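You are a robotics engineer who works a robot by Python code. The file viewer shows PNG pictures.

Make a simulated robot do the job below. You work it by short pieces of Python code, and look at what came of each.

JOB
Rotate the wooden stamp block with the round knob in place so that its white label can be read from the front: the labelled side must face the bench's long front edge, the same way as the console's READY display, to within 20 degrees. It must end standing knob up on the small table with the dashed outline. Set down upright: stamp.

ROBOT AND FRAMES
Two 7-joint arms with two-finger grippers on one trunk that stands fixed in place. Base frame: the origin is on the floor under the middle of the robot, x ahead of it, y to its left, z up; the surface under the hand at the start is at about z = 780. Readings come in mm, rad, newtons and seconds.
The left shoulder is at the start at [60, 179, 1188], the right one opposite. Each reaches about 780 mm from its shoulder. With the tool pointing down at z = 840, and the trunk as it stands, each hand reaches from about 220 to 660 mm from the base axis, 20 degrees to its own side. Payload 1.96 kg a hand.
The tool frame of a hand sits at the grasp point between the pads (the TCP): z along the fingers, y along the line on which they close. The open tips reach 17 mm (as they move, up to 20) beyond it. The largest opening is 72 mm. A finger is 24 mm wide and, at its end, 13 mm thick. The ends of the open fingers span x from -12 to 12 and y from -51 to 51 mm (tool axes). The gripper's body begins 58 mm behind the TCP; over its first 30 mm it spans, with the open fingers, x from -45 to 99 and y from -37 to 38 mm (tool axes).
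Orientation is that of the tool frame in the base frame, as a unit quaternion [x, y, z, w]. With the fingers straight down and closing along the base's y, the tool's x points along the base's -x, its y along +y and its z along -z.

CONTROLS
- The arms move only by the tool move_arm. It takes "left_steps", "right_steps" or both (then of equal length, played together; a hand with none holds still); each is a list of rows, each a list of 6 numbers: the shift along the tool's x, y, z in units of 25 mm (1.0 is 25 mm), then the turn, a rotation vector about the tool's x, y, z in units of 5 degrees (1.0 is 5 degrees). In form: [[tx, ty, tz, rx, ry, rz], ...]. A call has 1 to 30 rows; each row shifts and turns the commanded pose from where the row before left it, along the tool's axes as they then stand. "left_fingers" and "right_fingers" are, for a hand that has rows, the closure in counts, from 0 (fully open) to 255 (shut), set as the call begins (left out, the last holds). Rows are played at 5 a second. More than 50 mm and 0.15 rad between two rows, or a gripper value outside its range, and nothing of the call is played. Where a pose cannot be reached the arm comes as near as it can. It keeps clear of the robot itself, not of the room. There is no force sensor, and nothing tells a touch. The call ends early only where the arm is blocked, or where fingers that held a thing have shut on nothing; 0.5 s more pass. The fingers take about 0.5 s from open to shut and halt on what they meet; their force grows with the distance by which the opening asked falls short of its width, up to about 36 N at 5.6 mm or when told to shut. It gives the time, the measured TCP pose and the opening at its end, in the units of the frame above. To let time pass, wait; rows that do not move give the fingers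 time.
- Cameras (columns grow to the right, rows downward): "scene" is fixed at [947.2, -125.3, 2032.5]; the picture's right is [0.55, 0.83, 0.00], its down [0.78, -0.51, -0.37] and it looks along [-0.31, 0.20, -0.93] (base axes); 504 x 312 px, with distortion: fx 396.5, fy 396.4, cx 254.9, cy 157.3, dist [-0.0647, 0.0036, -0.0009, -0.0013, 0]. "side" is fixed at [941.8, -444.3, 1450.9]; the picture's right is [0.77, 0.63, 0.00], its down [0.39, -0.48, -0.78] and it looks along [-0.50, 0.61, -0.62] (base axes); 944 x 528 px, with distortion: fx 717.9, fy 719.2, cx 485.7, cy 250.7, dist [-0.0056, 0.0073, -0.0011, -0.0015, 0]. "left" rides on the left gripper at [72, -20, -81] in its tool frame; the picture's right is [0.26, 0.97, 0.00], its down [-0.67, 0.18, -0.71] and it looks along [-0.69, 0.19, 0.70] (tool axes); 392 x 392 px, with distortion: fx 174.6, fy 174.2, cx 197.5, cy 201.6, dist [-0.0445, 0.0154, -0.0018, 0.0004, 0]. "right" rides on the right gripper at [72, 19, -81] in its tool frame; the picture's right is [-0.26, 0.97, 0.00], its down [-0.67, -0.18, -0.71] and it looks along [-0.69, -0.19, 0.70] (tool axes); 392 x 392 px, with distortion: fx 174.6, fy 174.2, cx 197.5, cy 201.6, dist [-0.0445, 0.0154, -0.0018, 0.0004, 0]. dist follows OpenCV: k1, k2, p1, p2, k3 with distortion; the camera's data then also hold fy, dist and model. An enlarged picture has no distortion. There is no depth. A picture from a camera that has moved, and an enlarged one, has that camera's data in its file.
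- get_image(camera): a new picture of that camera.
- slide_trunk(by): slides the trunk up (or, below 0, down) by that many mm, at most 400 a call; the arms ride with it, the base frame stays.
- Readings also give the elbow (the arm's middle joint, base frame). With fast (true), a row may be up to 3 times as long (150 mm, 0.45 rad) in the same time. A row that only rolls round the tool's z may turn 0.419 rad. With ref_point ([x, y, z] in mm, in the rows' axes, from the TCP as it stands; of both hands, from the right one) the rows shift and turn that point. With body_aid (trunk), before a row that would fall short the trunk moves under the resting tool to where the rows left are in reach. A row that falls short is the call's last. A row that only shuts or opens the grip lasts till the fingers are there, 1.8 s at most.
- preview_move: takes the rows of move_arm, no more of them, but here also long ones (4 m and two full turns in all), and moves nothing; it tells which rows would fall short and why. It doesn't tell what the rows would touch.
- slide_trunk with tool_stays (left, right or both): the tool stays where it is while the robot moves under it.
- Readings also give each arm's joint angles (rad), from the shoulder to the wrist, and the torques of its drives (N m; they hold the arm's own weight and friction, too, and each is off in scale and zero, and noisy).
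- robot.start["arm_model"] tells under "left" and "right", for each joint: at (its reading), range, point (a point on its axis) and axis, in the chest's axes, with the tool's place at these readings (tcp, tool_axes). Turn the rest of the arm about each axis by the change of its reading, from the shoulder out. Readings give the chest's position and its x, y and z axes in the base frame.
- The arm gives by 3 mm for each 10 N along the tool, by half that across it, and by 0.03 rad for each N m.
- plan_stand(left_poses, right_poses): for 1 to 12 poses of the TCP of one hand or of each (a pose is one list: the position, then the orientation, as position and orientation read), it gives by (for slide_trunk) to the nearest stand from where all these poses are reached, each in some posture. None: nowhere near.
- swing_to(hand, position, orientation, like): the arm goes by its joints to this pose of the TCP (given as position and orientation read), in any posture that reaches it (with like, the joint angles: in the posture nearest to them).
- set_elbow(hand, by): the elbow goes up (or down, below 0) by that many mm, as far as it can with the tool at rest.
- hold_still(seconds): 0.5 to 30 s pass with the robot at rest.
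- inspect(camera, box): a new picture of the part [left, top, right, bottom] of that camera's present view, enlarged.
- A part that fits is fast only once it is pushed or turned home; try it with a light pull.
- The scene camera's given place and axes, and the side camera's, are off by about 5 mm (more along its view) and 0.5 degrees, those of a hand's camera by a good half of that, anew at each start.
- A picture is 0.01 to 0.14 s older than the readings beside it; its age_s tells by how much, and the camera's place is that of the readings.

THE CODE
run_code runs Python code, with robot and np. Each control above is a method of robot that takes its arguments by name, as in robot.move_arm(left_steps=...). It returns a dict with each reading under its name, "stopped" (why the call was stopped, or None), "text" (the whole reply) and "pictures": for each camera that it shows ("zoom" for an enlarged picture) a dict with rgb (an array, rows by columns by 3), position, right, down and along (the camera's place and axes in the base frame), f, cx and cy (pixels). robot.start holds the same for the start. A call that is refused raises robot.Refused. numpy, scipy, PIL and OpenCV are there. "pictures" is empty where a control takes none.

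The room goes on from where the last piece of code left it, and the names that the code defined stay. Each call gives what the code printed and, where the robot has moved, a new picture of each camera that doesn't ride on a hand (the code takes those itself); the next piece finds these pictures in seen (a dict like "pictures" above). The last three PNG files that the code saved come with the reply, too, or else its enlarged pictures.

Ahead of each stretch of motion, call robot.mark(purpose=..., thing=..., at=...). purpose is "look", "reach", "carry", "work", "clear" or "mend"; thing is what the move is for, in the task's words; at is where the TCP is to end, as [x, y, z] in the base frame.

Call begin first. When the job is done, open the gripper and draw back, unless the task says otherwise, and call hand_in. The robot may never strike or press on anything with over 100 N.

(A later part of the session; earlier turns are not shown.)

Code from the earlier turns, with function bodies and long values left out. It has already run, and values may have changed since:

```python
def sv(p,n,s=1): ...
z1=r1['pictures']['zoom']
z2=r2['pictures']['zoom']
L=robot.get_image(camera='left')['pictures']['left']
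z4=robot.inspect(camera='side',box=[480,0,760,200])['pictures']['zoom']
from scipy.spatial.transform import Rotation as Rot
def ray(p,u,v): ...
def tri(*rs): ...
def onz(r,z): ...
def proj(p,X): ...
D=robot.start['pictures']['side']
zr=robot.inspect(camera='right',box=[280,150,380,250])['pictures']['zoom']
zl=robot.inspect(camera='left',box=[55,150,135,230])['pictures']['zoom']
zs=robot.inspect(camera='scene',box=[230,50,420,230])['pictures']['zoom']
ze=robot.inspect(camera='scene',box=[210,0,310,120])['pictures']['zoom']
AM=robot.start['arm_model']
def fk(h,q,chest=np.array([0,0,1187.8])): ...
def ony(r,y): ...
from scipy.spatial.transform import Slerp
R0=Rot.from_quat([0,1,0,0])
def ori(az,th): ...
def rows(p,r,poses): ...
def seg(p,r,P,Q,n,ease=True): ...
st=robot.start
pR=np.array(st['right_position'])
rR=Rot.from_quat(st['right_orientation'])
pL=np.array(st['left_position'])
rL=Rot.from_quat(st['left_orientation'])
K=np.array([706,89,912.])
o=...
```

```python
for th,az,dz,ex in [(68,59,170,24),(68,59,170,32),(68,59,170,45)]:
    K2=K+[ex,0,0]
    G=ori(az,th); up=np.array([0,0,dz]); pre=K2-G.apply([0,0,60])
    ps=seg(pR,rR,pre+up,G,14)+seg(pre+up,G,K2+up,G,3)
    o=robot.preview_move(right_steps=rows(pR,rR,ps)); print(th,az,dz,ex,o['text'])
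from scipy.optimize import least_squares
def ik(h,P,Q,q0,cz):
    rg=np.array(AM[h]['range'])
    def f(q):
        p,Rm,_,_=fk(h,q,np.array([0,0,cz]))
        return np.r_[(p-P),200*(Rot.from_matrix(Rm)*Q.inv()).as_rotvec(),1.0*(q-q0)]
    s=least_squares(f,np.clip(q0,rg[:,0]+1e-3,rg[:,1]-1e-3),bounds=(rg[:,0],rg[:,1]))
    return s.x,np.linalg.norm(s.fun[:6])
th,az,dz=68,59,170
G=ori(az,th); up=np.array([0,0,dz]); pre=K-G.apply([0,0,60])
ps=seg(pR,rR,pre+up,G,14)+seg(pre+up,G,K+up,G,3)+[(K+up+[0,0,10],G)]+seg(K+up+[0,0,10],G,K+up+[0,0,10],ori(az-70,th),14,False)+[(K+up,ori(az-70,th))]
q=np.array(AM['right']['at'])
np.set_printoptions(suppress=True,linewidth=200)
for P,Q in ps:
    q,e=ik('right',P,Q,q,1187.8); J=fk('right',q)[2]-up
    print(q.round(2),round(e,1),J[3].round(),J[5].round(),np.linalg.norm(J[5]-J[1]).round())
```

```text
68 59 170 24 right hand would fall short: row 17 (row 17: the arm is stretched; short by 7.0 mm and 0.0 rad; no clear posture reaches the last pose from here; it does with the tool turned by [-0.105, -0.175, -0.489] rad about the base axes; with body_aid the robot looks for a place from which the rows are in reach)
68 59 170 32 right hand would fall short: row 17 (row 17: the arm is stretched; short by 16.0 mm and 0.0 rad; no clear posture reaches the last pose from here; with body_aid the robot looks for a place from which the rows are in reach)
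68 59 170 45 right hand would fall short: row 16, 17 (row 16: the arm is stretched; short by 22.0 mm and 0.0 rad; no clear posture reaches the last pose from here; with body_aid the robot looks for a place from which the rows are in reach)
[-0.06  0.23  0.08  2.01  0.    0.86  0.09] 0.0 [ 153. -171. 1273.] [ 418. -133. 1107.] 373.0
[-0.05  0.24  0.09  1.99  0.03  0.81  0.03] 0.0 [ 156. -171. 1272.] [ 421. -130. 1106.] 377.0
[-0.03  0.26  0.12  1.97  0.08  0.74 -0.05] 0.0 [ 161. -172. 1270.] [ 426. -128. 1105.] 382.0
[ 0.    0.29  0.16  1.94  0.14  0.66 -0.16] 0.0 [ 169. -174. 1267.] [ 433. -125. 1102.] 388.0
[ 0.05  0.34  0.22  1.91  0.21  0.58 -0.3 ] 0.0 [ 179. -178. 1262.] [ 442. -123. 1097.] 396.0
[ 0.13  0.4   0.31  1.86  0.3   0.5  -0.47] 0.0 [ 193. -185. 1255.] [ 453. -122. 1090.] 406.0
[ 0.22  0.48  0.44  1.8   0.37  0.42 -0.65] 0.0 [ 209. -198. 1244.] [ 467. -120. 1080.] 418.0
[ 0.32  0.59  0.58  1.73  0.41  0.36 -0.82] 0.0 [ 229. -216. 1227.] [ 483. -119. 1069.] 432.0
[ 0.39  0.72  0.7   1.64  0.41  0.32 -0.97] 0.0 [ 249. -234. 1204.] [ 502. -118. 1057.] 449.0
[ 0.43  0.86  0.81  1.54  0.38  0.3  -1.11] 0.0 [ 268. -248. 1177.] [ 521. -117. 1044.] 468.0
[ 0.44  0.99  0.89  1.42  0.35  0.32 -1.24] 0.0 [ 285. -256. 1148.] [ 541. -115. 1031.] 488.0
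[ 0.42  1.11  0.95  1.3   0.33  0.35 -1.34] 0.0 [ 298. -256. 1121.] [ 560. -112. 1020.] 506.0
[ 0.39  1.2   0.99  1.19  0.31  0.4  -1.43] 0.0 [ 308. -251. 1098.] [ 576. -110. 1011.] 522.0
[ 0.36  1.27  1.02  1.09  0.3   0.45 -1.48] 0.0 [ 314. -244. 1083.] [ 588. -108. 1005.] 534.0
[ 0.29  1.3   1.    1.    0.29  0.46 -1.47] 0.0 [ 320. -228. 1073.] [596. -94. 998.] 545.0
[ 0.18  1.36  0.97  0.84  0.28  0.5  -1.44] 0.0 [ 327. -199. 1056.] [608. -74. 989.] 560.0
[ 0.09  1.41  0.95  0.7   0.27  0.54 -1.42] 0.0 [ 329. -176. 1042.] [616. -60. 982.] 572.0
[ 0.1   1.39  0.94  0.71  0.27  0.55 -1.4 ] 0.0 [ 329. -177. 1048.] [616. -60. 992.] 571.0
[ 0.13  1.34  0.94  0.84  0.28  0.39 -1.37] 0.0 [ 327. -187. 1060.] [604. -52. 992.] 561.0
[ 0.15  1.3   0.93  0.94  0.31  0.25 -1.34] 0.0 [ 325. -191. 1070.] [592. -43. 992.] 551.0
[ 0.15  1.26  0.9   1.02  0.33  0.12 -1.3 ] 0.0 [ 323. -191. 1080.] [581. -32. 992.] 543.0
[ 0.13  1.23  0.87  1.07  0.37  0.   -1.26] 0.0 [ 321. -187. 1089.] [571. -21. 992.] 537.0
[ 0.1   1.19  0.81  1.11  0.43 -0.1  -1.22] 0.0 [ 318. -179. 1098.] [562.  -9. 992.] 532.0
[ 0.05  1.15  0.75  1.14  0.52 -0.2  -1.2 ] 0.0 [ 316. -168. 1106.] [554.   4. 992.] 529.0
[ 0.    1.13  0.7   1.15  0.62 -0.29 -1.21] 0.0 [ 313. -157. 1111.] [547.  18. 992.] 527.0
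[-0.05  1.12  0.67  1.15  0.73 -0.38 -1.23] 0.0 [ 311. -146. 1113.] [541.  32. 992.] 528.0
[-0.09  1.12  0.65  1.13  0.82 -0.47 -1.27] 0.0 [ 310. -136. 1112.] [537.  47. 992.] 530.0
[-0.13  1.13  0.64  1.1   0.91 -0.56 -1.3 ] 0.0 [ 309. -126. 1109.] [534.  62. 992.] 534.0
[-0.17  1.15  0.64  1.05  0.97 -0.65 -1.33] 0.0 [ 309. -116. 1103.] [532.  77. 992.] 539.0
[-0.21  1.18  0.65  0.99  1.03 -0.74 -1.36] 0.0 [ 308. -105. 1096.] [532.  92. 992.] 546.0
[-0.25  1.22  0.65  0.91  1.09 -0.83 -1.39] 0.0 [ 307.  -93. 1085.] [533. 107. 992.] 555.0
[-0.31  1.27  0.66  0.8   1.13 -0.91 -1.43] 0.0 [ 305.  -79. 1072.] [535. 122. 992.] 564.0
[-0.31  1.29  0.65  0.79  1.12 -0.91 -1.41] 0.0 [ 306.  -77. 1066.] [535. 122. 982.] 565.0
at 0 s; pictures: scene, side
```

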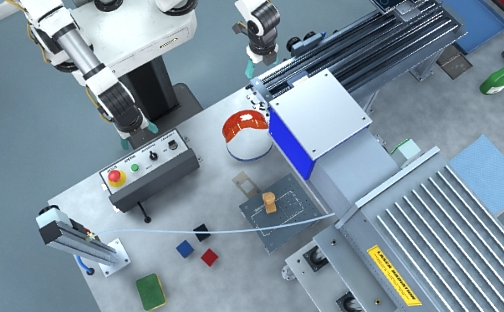

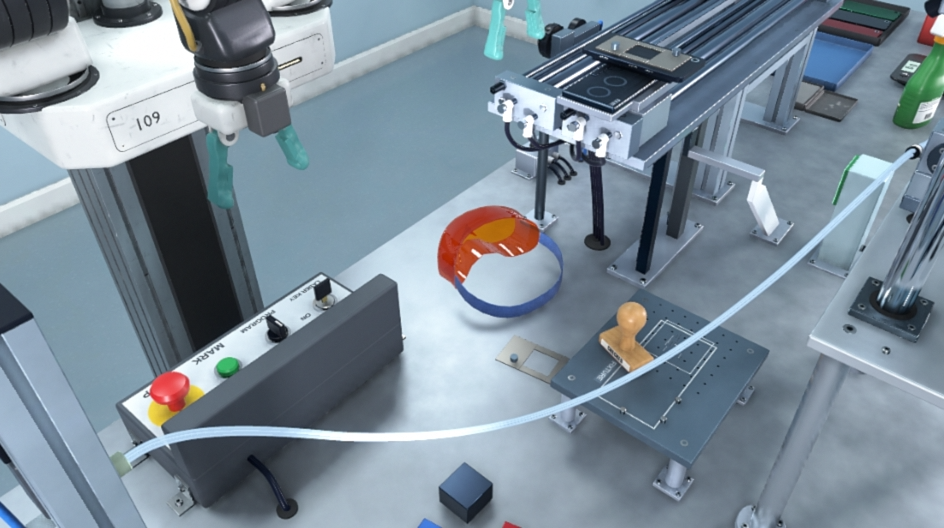

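```python
th,az,dz=68,61,160
G=ori(az,th); up=np.array([0,0,dz]); pre=K-G.apply([0,0,62])
robot.mark(purpose='reach',thing='wooden stamp block',at=[float(x) for x in K])
o=robot.move_arm(right_steps=rows(pR,rR,seg(pR,rR,pre+up,G,15)),left_steps=rows(pL,rL,seg(pL,rL,[305,245,1110],rL,15)),right_fingers=0)
print(o['text']); print(pre+up,G.as_quat())
R2=robot.get_image(camera='right')['pictures']['right']; sv(R2,'a.png',2)
L2=robot.get_image(camera='left')['pictures']['left']; sv(L2,'b.png',2)
```

```text
clock: 4.2
left_position: [303.3, 243.7, 1112.9]
left_orientation: [0.0, 1.0, 0.001, 0.0]
left_width: 72.2
left_joint angles: [0.241, -0.208, -0.023, 2.414, -0.005, 0.935, -0.26]
left_joint torques: [-0.04, -3.98, 0.24, -8.79, 0.01, 0.15, 0.21]
left_elbow: [38.5, 175.8, 1460.6]
right_position: [677.1, 37.1, 1096.3]
right_orientation: [-0.419, 0.715, 0.282, 0.483]
right_width: 72.3
right_joint angles: [0.36, 1.251, 0.97, 1.098, 0.41, 0.492, -1.585]
right_joint torques: [-0.7, -15.68, 5.81, -4.45, 0.46, 0.07, -0.01]
right_elbow: [318.8, -246.8, 1252.2]
left joints allow a turn about the tool's z of: [2.793, -3.316]
right joints allow a turn about the tool's z of: [4.887, -2.094]
trunk travel left (down, up): [-733.0, 257.0]
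chest position: [0.2, 0.1, 1187.8]
chest axes: [[1.0, 0.0, -0.0017], [0.0, 1.0, -0.0001], [0.0017, 0.0001, 1.0]]
[ 678.13052555   38.72213718 1095.22560879] [-0.42076837  0.71432295  0.28381185  0.48181691]
at 4 s; pictures: scene, side, a.png, b.png
```

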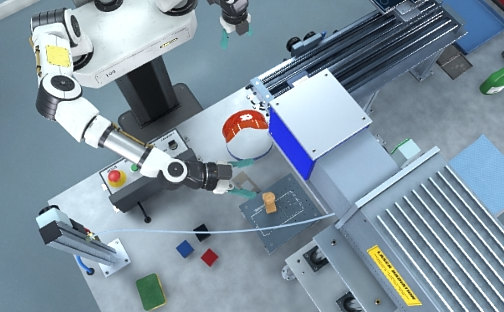

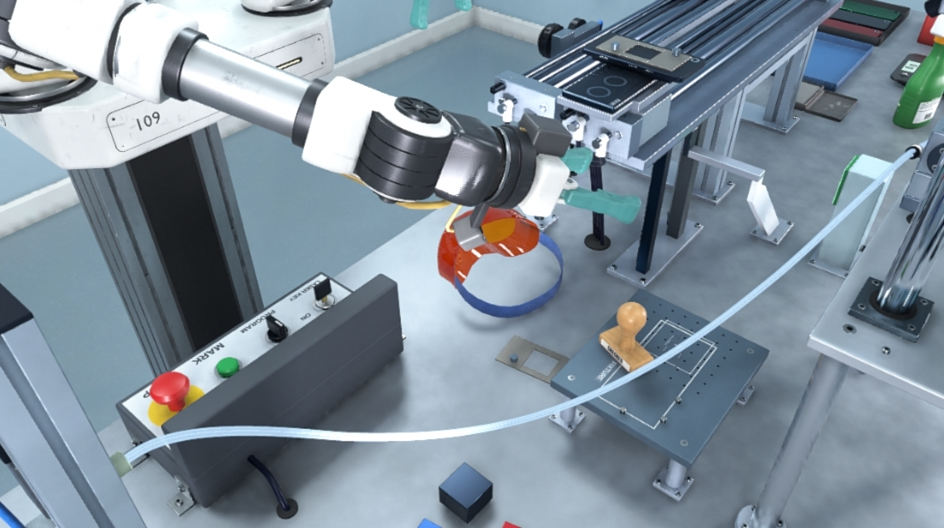

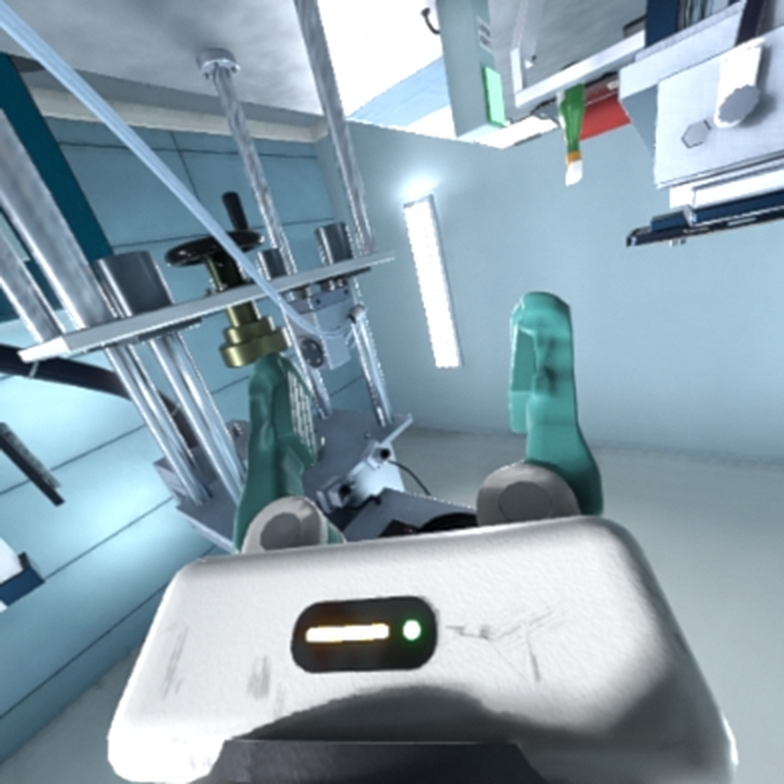

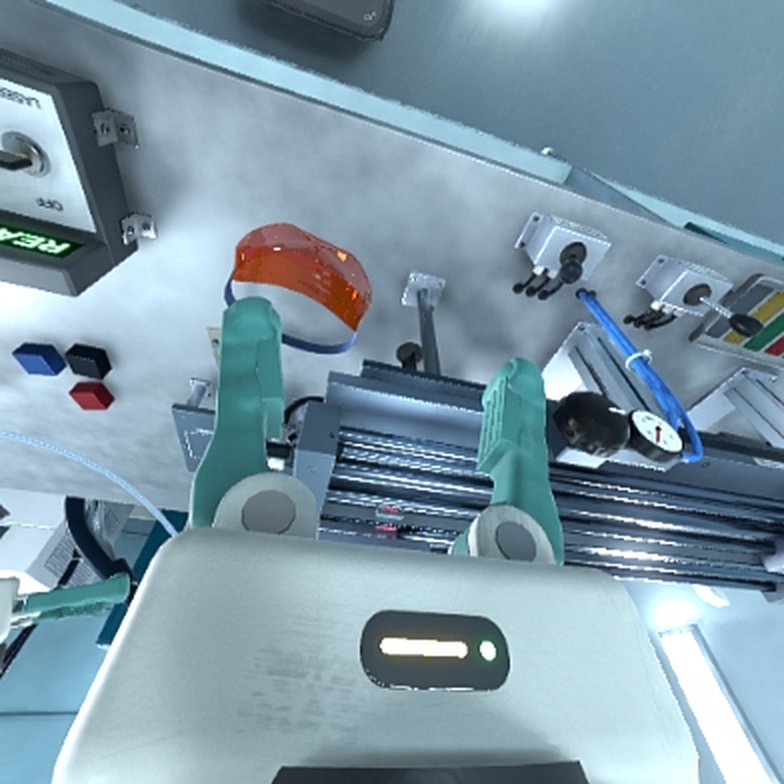

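```python
o=robot.slide_trunk(by=-160); print(o['text'])
R3=robot.get_image(camera='right')['pictures']['right']; sv(R3,'a.png',2)
print(proj(R3,K)*2, R3['position'])
c=proj(R3,K)[0]
zk=robot.inspect(camera='right',box=[int(c[0]-70),0,int(c[0]+70),140])['pictures']['zoom']; sv(zk,'b.png',2)
z5=robot.inspect(camera='side',box=[540,270,700,400])['pictures']['zoom']; sv(z5,'c.png')
print(proj(zk,K)*2,zk['f'])
```

```text
clock: 6.7
left_position: [303.7, 243.5, 954.2]
left_orientation: [0.0, 1.0, 0.001, 0.0]
left_width: 72.2
left_joint angles: [0.243, -0.209, -0.021, 2.412, -0.005, 0.937, -0.26]
left_joint torques: [-0.41, -4.25, 0.37, -8.63, 0.01, 0.09, 0.19]
left_elbow: [37.6, 177.4, 1300.7]
right_position: [676.8, 37.8, 936.1]
right_orientation: [-0.42, 0.715, 0.282, 0.482]
right_width: 72.3
right_joint angles: [0.353, 1.246, 0.956, 1.094, 0.433, 0.496, -1.595]
right_joint torques: [-0.66, -15.54, 5.78, -4.39, 0.45, 0.02, -0.1]
right_elbow: [312.8, -242.6, 1095.3]
trunk travel left (down, up): [-573.0, 417.0]
chest position: [2.8, -0.1, 1028.1]
chest axes: [[1.0, 0.0, -0.0018], [0.0, 1.0, -0.0002], [0.0018, 0.0002, 1.0]]
[[397.53961772 284.98414915]] [611.  -43.3 900.3]
[[396.626799   797.24550234]] 470.6
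at 7 s; pictures: scene, side, a.png, b.png, c.png
```

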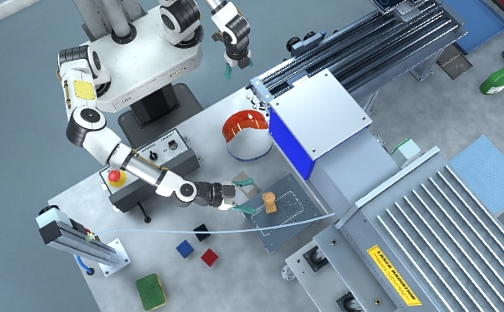

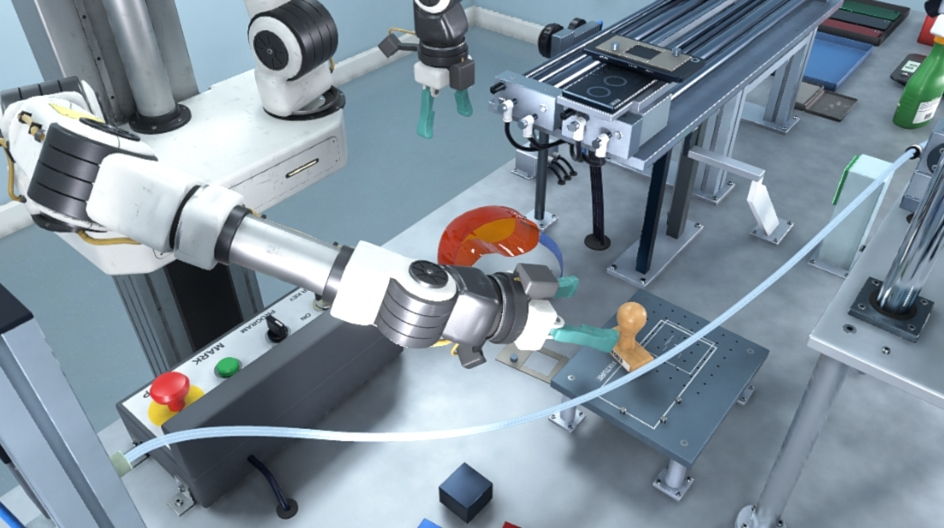

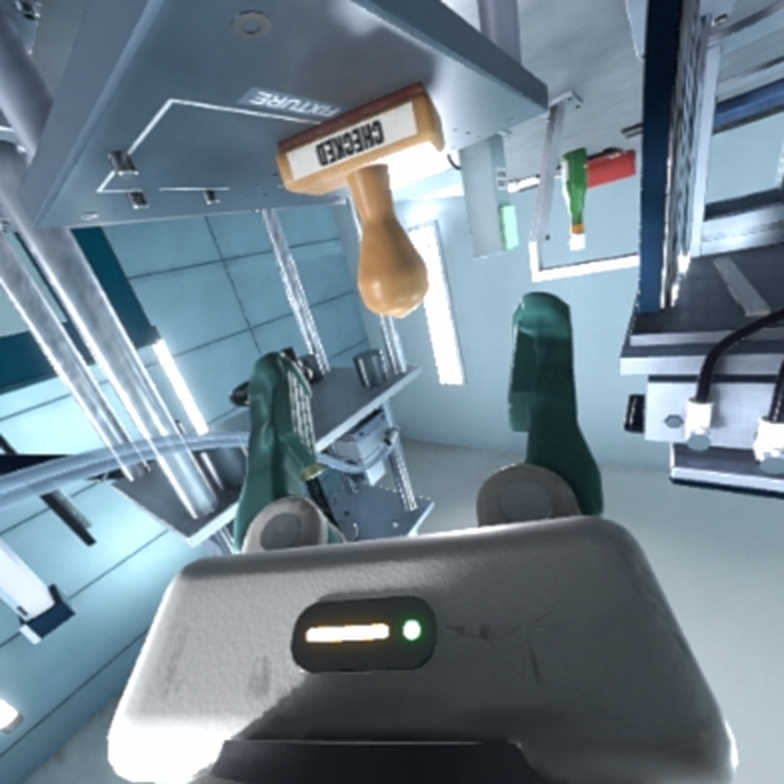

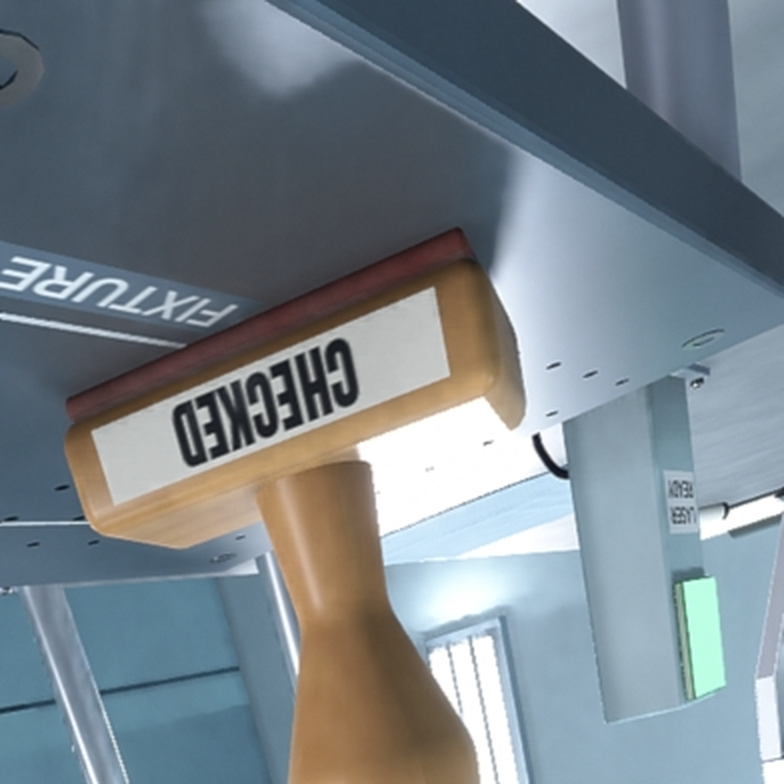

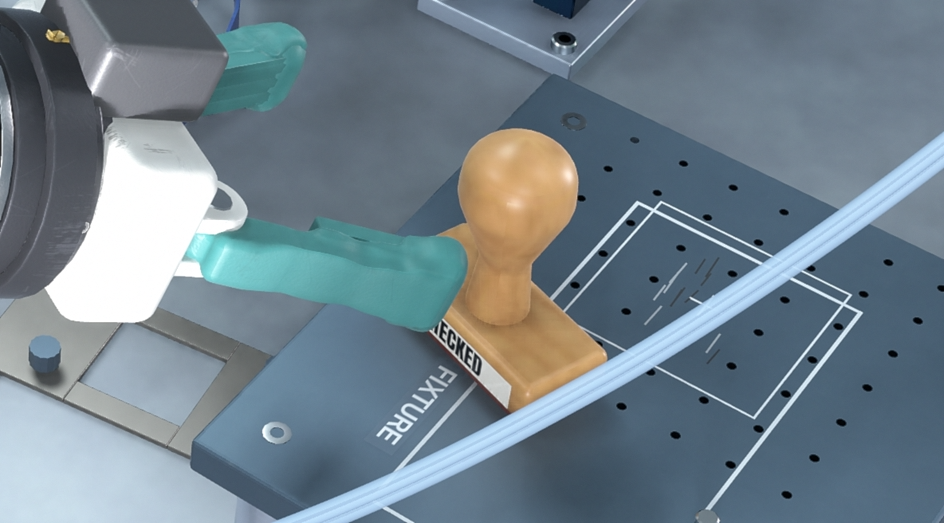

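```python
zk2=robot.inspect(camera='right',box=[145,70,245,170])['pictures']['zoom']; sv(zk2,'a.png',2)
r3=ray(R3,393/2,281/2)
print(tri(r3,r3,r3,r3,ray(zr,363/2,473/2),ray(zl,424/2,604/2),ray(z2,234,112),ray(z1,438,185)))
print(tri(r3,r3,r3,ray(zr,363/2,473/2),ray(zl,424/2,604/2)))
print('bolt',tri(ray(R3,251/2,23/2),ray(zr,67/2,315/2),ray(zl,232/2,311/2)))
for a,b in [((448,376),(112,506)),((436,288),(92,431)),((460,228),(66,402))]:
    n=np.cross(ray(zk,a[0]/2,a[1]/2)[1],ray(zk,b[0]/2,b[1]/2)[1]); d=np.cross(n,[0,0,1]); print(np.degrees(np.arctan(d[1]/d[0])))
print(onz(ray(zk,230,114),849),onz(ray(zk,33,201),849))
print(proj(zk2,K)*2,zk2['f'])
```

```text
(array([707.8,  89.3, 910.5]), [0.6, 0.6, 0.6, 0.6, 3.2, 1.7, 3.5, 3.9])
(array([707.8,  89.6, 910.1]), [0.5, 0.5, 0.5, 2.9, 2.1])
bolt (array([678.9,  24. , 850.4]), [1.0, 2.2, 1.5])
-20.37553565184699
-20.985514498142024
-19.969448970733453
[678.1  89.7 849. ] [732.7  69.8 849. ]
[[421.46428706 572.09348419]] 666.2
at 7 s; pictures: a.png
```

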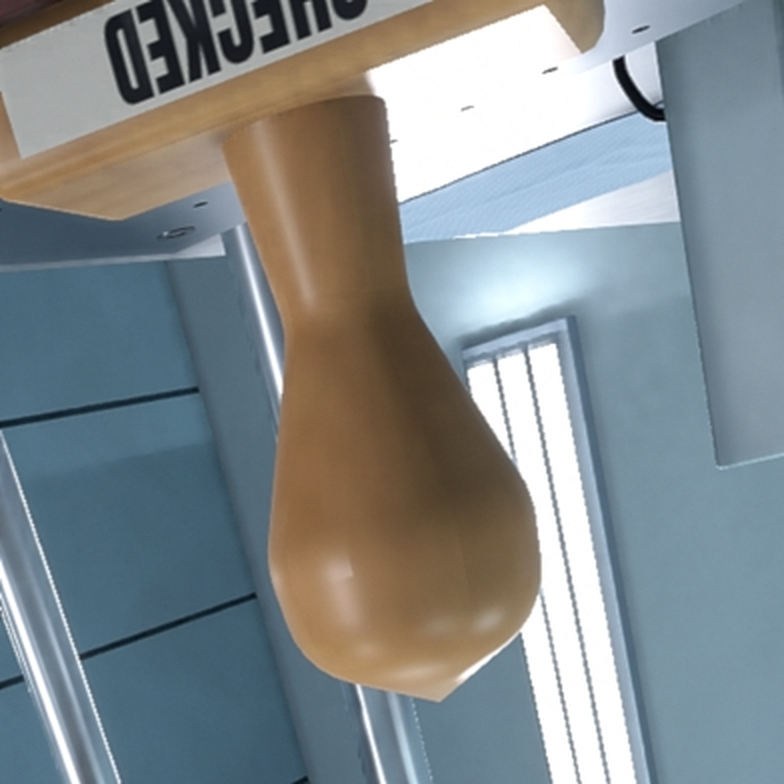

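```python
K=np.array([707.6,88.6,910.3])
p=np.array(o['right_position'])
robot.mark(purpose='reach',thing='round knob of the stamp block',at=[float(x) for x in K])
o=robot.move_arm(right_steps=rows(p,G,seg(p,G,K,G,6)),right_fingers=0); print(o['text'])
R4=robot.get_image(camera='right')['pictures']['right']; sv(R4,'a.png',2); print(proj(R4,K)*2)
z6=robot.inspect(camera='side',box=[500,260,700,400])['pictures']['zoom']; sv(z6,'b.png')
z7=robot.inspect(camera='scene',box=[225,165,325,255])['pictures']['zoom']; sv(z7,'c.png',2)
```

```text
clock: 8.3
left_position: [303.7, 243.8, 953.8]
left_orientation: [0.0, 1.0, 0.001, 0.0]
left_width: 72.2
left_joint angles: [0.243, -0.209, -0.021, 2.414, -0.005, 0.937, -0.26]
left_joint torques: [-0.18, -4.28, 0.28, -8.78, -0.02, 0.14, 0.16]
left_elbow: [37.6, 177.4, 1300.7]
right_position: [709.2, 89.5, 909.3]
right_orientation: [-0.421, 0.715, 0.283, 0.481]
right_width: 72.3
right_joint angles: [0.059, 1.424, 0.866, 0.644, 0.389, 0.602, -1.497]
right_joint torques: [-0.07, -18.36, 4.35, -4.5, 0.63, -0.16, -0.11]
right_elbow: [332.3, -169.1, 1042.8]
right joints allow a turn about the tool's z of: [4.712, -1.745]
trunk travel left (down, up): [-573.0, 417.0]
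chest position: [3.0, 0.2, 1028.1]
chest axes: [[1.0, 0.0, -0.002], [0.0, 1.0, -0.0005], [0.002, 0.0005, 1.0]]
[[397.40573865 387.18776278]]
at 8 s; pictures: scene, side, a.png, b.png, c.png
```

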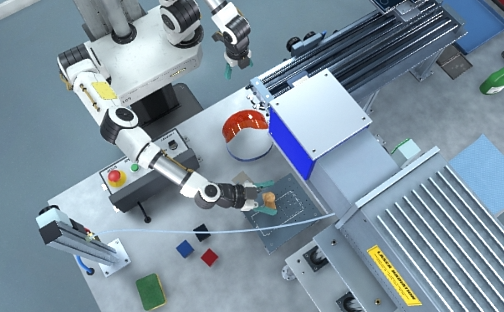

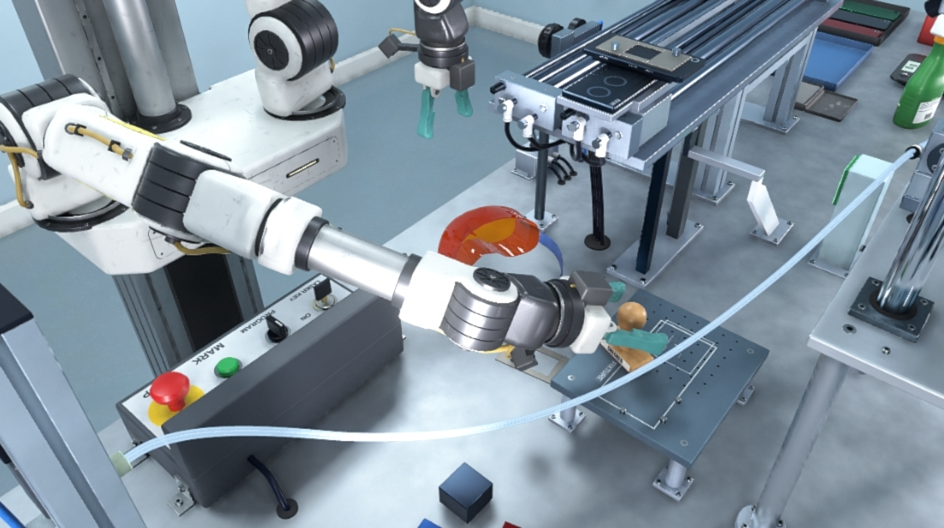

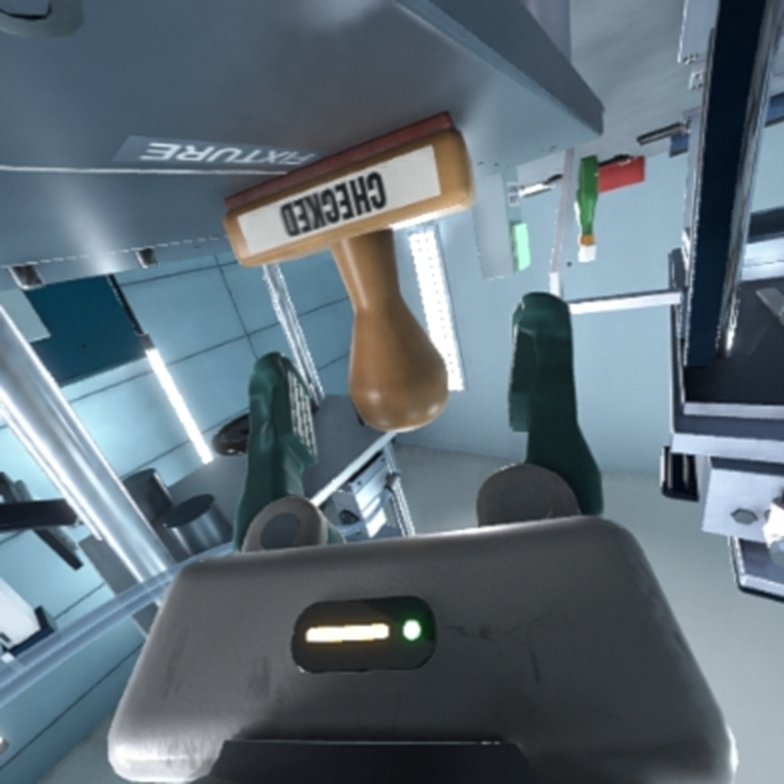

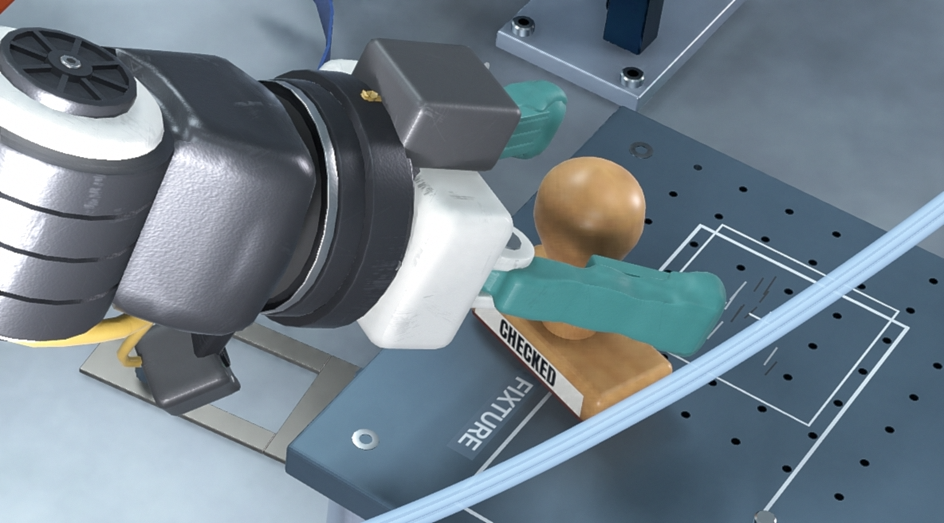

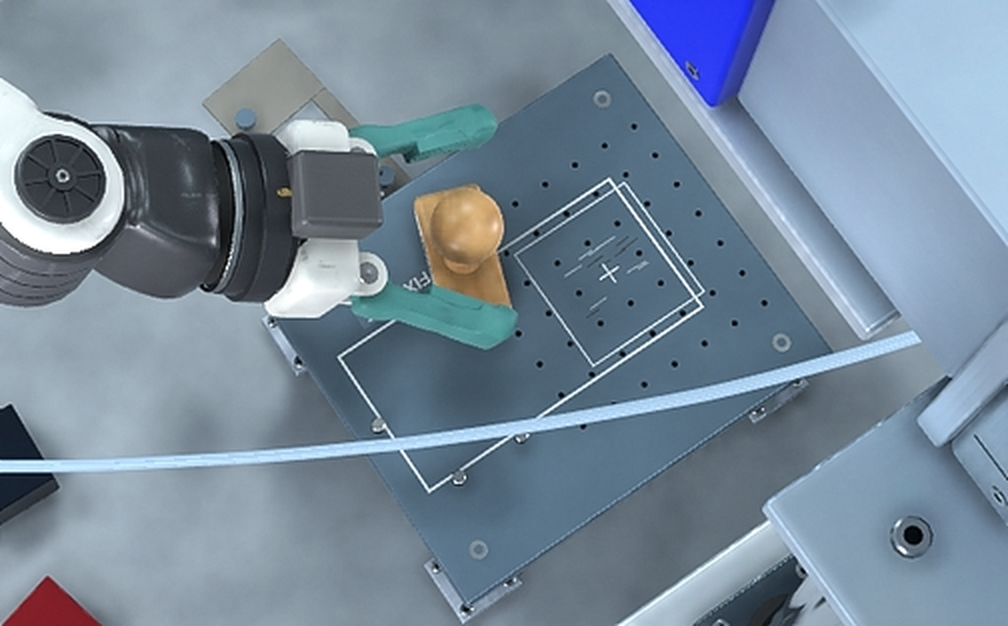

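```python
o=robot.move_arm(right_steps=[[0]*6],right_fingers=255); print(o['text'])
R5=robot.get_image(camera='right')['pictures']['right']; sv(R5,'a.png',2)
z6=robot.inspect(camera='side',box=[500,260,700,400])['pictures']['zoom']; sv(z6,'b.png')
angs=[0,0.5,3,7.5,13.5,20,27,34.5,42,49,56,62,66.5,69,69.6,69.6]
hs_=[4,9,12,13,13,13,13,13,13,13,12.5,11,8.5,5,2,0]
turn=[(K+[0,0,h],ori(az-a,th)) for a,h in zip(angs,hs_)]
print(robot.preview_move(right_steps=rows(K,G,turn))['text'])
```

```text
clock: 9.7
left_position: [303.7, 243.7, 953.7]
left_orientation: [0.0, 1.0, 0.001, 0.0]
left_width: 72.2
left_joint angles: [0.243, -0.208, -0.021, 2.412, -0.005, 0.937, -0.26]
left_joint torques: [-0.4, -4.53, 0.34, -8.77, -0.04, 0.14, 0.21]
left_elbow: [40.2, 172.8, 1297.2]
right_position: [709.2, 89.9, 909.6]
right_orientation: [-0.42, 0.715, 0.283, 0.482]
right_width: 26.4
right_joint angles: [0.056, 1.424, 0.862, 0.642, 0.389, 0.602, -1.492]
right_joint torques: [-0.35, -17.62, 4.03, -4.61, 0.54, -0.1, -0.04]
right_elbow: [331.9, -168.1, 1044.1]
right joints allow a turn about the tool's z of: [4.712, -1.745]
trunk travel left (down, up): [-573.0, 417.0]
chest position: [2.9, 0.2, 1028.1]
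chest axes: [[1.0, 0.0, -0.0019], [0.0, 1.0, -0.0005], [0.0019, 0.0005, 1.0]]
every row is in reach
at 10 s; pictures: scene, side, a.png, b.png
```

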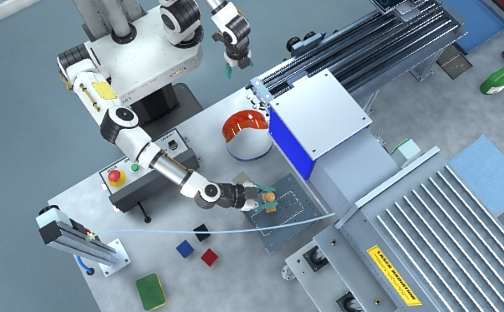

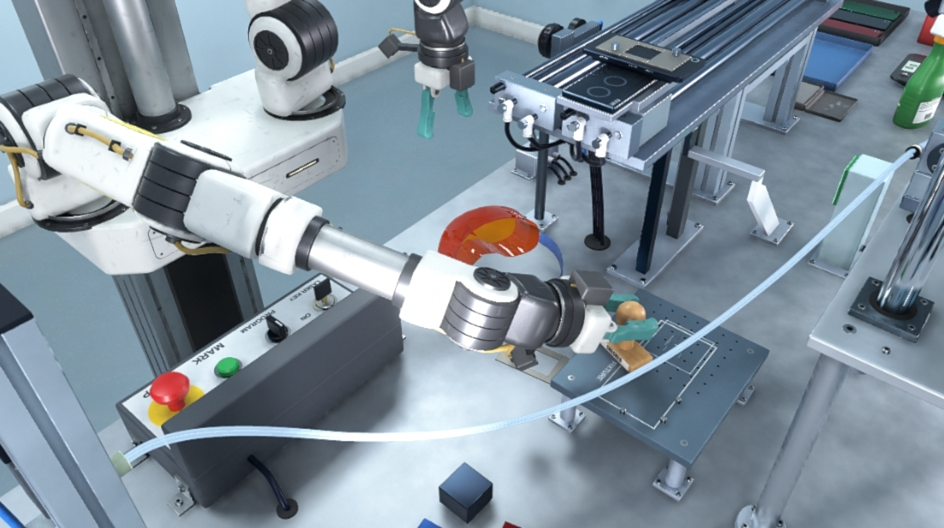

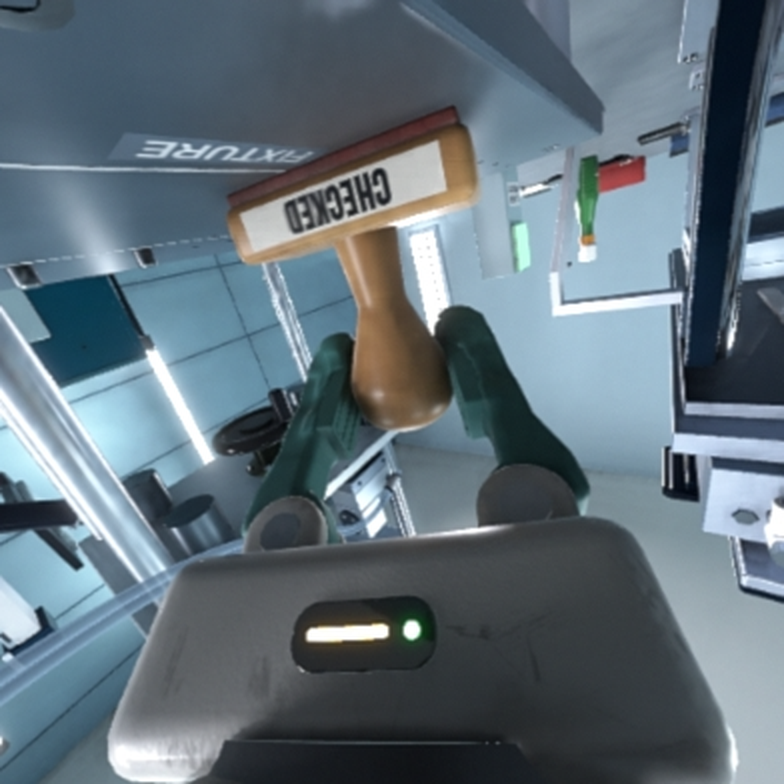

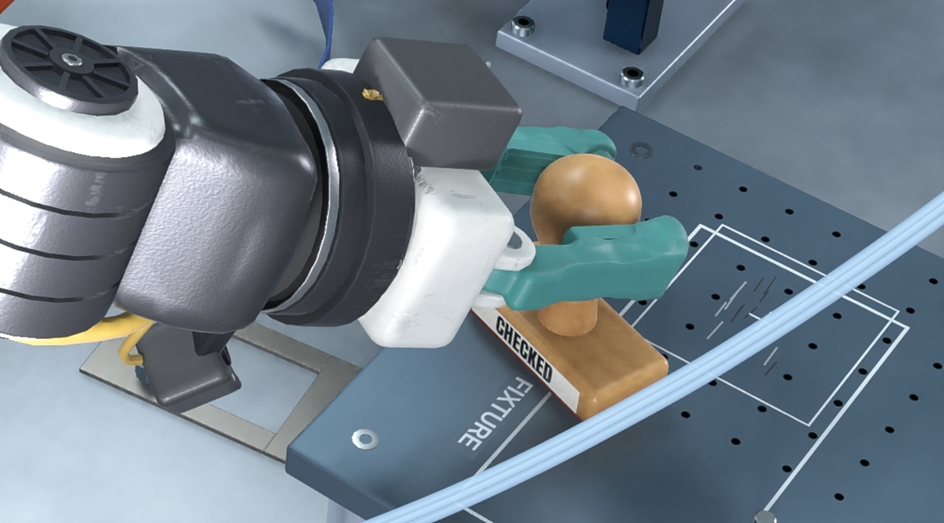

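```python
F,e=tri(ray(R2,738/2,105/2),ray(R3,699/2,440/2),ray(z4,410,376)); print(F,e)
assert F[1]>168
robot.mark(purpose='work',thing='wooden stamp block, turned in place till its label faces the front',at=[float(x) for x in K])
o=robot.move_arm(right_steps=rows(K,G,turn)); print(o['text'])
R6=robot.get_image(camera='right')['pictures']['right']; sv(R6,'a.png',2)
z6=robot.inspect(camera='side',box=[520,260,720,400])['pictures']['zoom']; sv(z6,'b.png')
z7=robot.inspect(camera='scene',box=[225,165,325,255])['pictures']['zoom']; sv(z7,'c.png',2)
```

```text
[ 588.6  187.3 1038.2] [1.7, 1.0, 1.0]
clock: 13.2
left_position: [304.3, 244.2, 952.7]
left_orientation: [0.0, 1.0, 0.0, 0.0]
left_width: 72.2
left_joint angles: [0.243, -0.208, -0.021, 2.412, -0.005, 0.937, -0.26]
left_joint torques: [-0.27, -4.13, 0.18, -8.73, -0.01, 0.14, 0.17]
left_elbow: [40.2, 172.8, 1297.2]
right_position: [708.6, 86.9, 910.8]
right_orientation: [0.06, 0.826, -0.042, 0.559]
right_width: 25.9
right_joint angles: [-0.236, 1.312, 0.764, 0.862, 0.97, -0.909, -1.386]
right_joint torques: [-0.73, -16.5, 3.04, -4.57, -0.77, -0.13, -0.1]
right_elbow: [312.7, -90.9, 1072.8]
right joints allow a turn about the tool's z of: [4.887, -1.571]
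trunk travel left (down, up): [-573.0, 417.0]
chest position: [1.7, 1.6, 1028.4]
chest axes: [[1.0, 0.0, -0.0018], [0.0, 1.0, -0.0008], [0.0018, 0.0008, 1.0]]
at 13 s; pictures: scene, side, a.png, b.png, c.png
```

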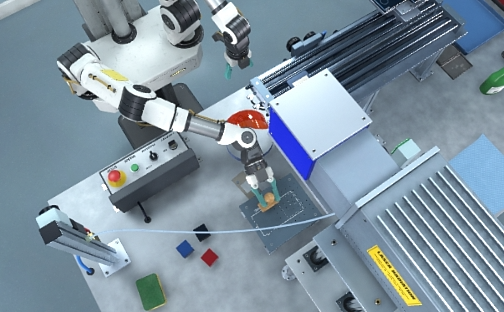

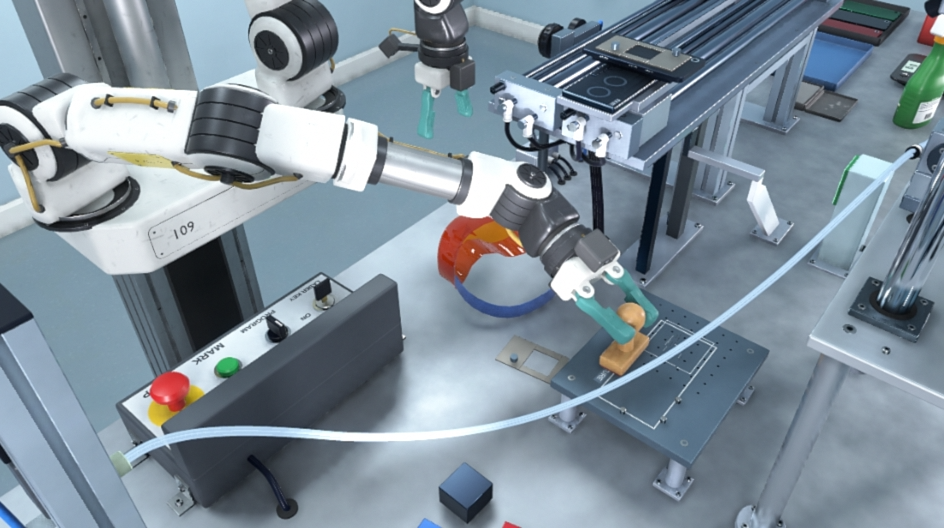

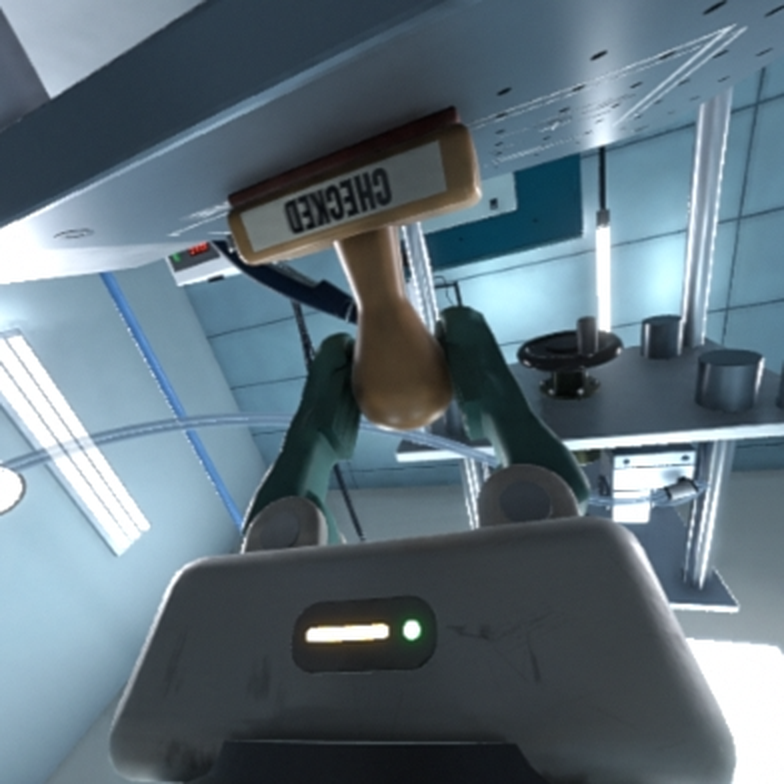

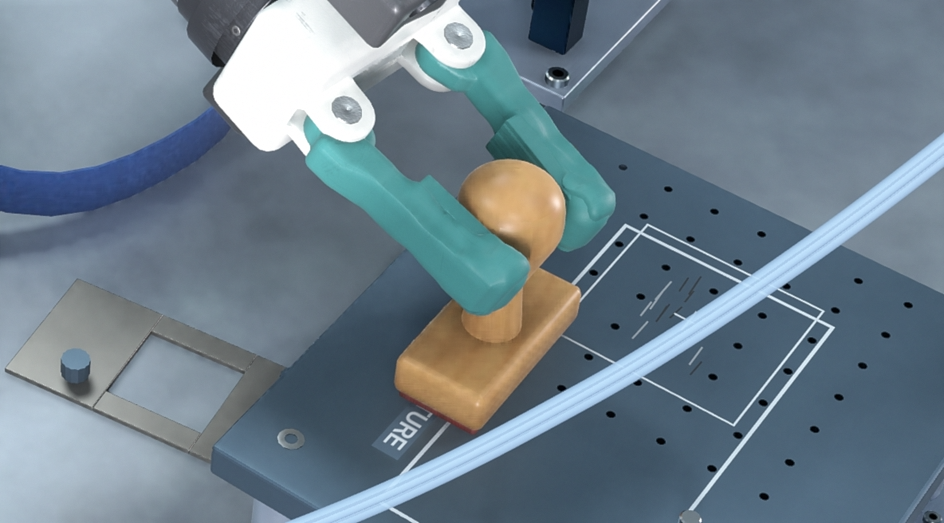

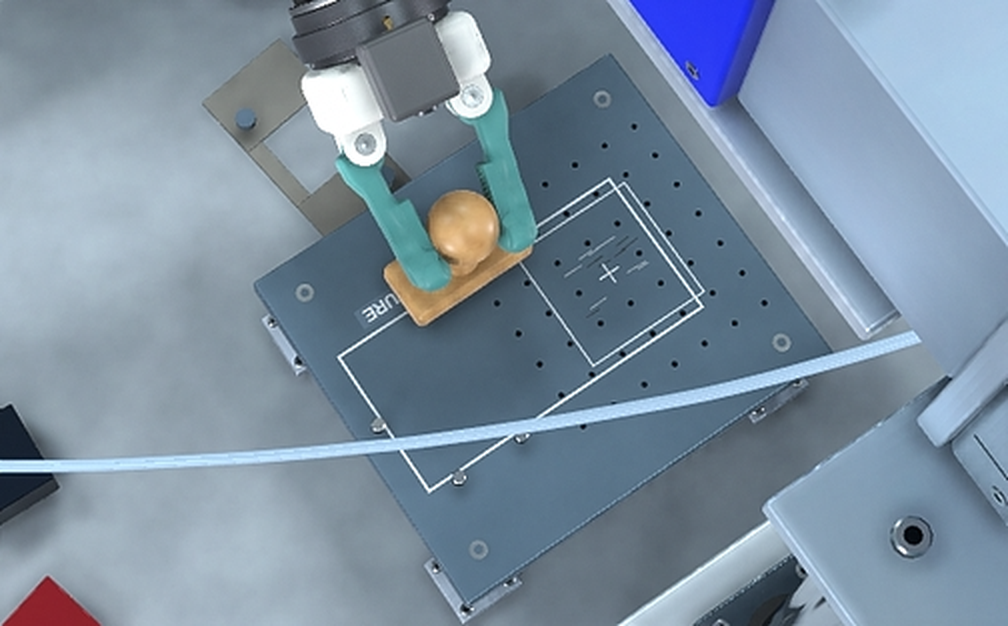

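```python
G2=turn[-1][1]; K2=K+[0,0,-1.3]; a2=az-69.6
from scipy.interpolate import CubicSpline
way=np.array([[*K2,a2],[*(K2-G2.apply([0,0,45])+[0,-2,3]),a2+7],[595,68,985,12]])
cs=CubicSpline([0,0.34,1],way)
ts=[0.4*t+0.6*(3*t*t-2*t**3) for t in np.linspace(0,1,10)[1:]]
back=[(cs(t)[:3],ori(cs(t)[3],th)) for t in ts]
pv=robot.preview_move(right_steps=rows(K,G2,[(K2,G2)]+back))['text']; print(pv)
assert 'every row' in pv
robot.mark(purpose='carry',thing='wooden stamp block, set down upright on the small table',at=[float(x) for x in K2])
o=robot.move_arm(right_steps=rows(K,G2,[(K2,G2)])); print(o['right_position'])
robot.mark(purpose='clear',thing='wooden stamp block',at=[595,68,985])
o=robot.move_arm(right_steps=[[0]*6],right_fingers=0); print(o['right_width'])
assert o['right_width']>65
o=robot.move_arm(right_steps=rows(K2,G2,back)); print(o['text'])
z8=robot.inspect(camera='side',box=[560,270,720,400])['pictures']['zoom']; sv(z8,'a.png')
z9=robot.inspect(camera='scene',box=[240,180,310,235])['pictures']['zoom']; sv(z9,'b.png',2)
L3=robot.get_image(camera='left')['pictures']['left']; sv(L3,'c.png',2); print(proj(L3,K-[0,0,45]))
```

```text
every row is in reach
[708.5, 86.9, 910.7]
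72.0
clock: 16.6
left_position: [304.3, 243.8, 952.8]
left_orientation: [0.0, 1.0, 0.001, 0.0]
left_width: 72.2
left_joint angles: [0.241, -0.208, -0.021, 2.409, -0.005, 0.941, -0.258]
left_joint torques: [-0.37, -4.87, 0.34, -8.66, -0.03, 0.13, 0.21]
left_elbow: [40.2, 172.8, 1297.2]
right_position: [594.0, 68.1, 983.8]
right_orientation: [-0.085, 0.824, 0.056, 0.557]
right_width: 72.0
right_joint angles: [0.192, 0.749, 0.915, 1.791, 0.78, -0.747, -1.091]
right_joint torques: [-0.94, -11.58, 3.96, -5.7, -0.59, -0.55, -0.1]
right_elbow: [262.3, -189.0, 1209.3]
right joints allow a turn about the tool's z of: [4.538, -4.887]
trunk travel left (down, up): [-573.0, 417.0]
chest position: [0.0, 0.5, 1026.4]
chest axes: [[1.0, 0.0, -0.0013], [0.0, 1.0, -0.0004], [0.0013, 0.0004, 1.0]]
[[ 92.99472967 272.64661382]]
at 17 s; pictures: scene, side, a.png, b.png, c.png
```

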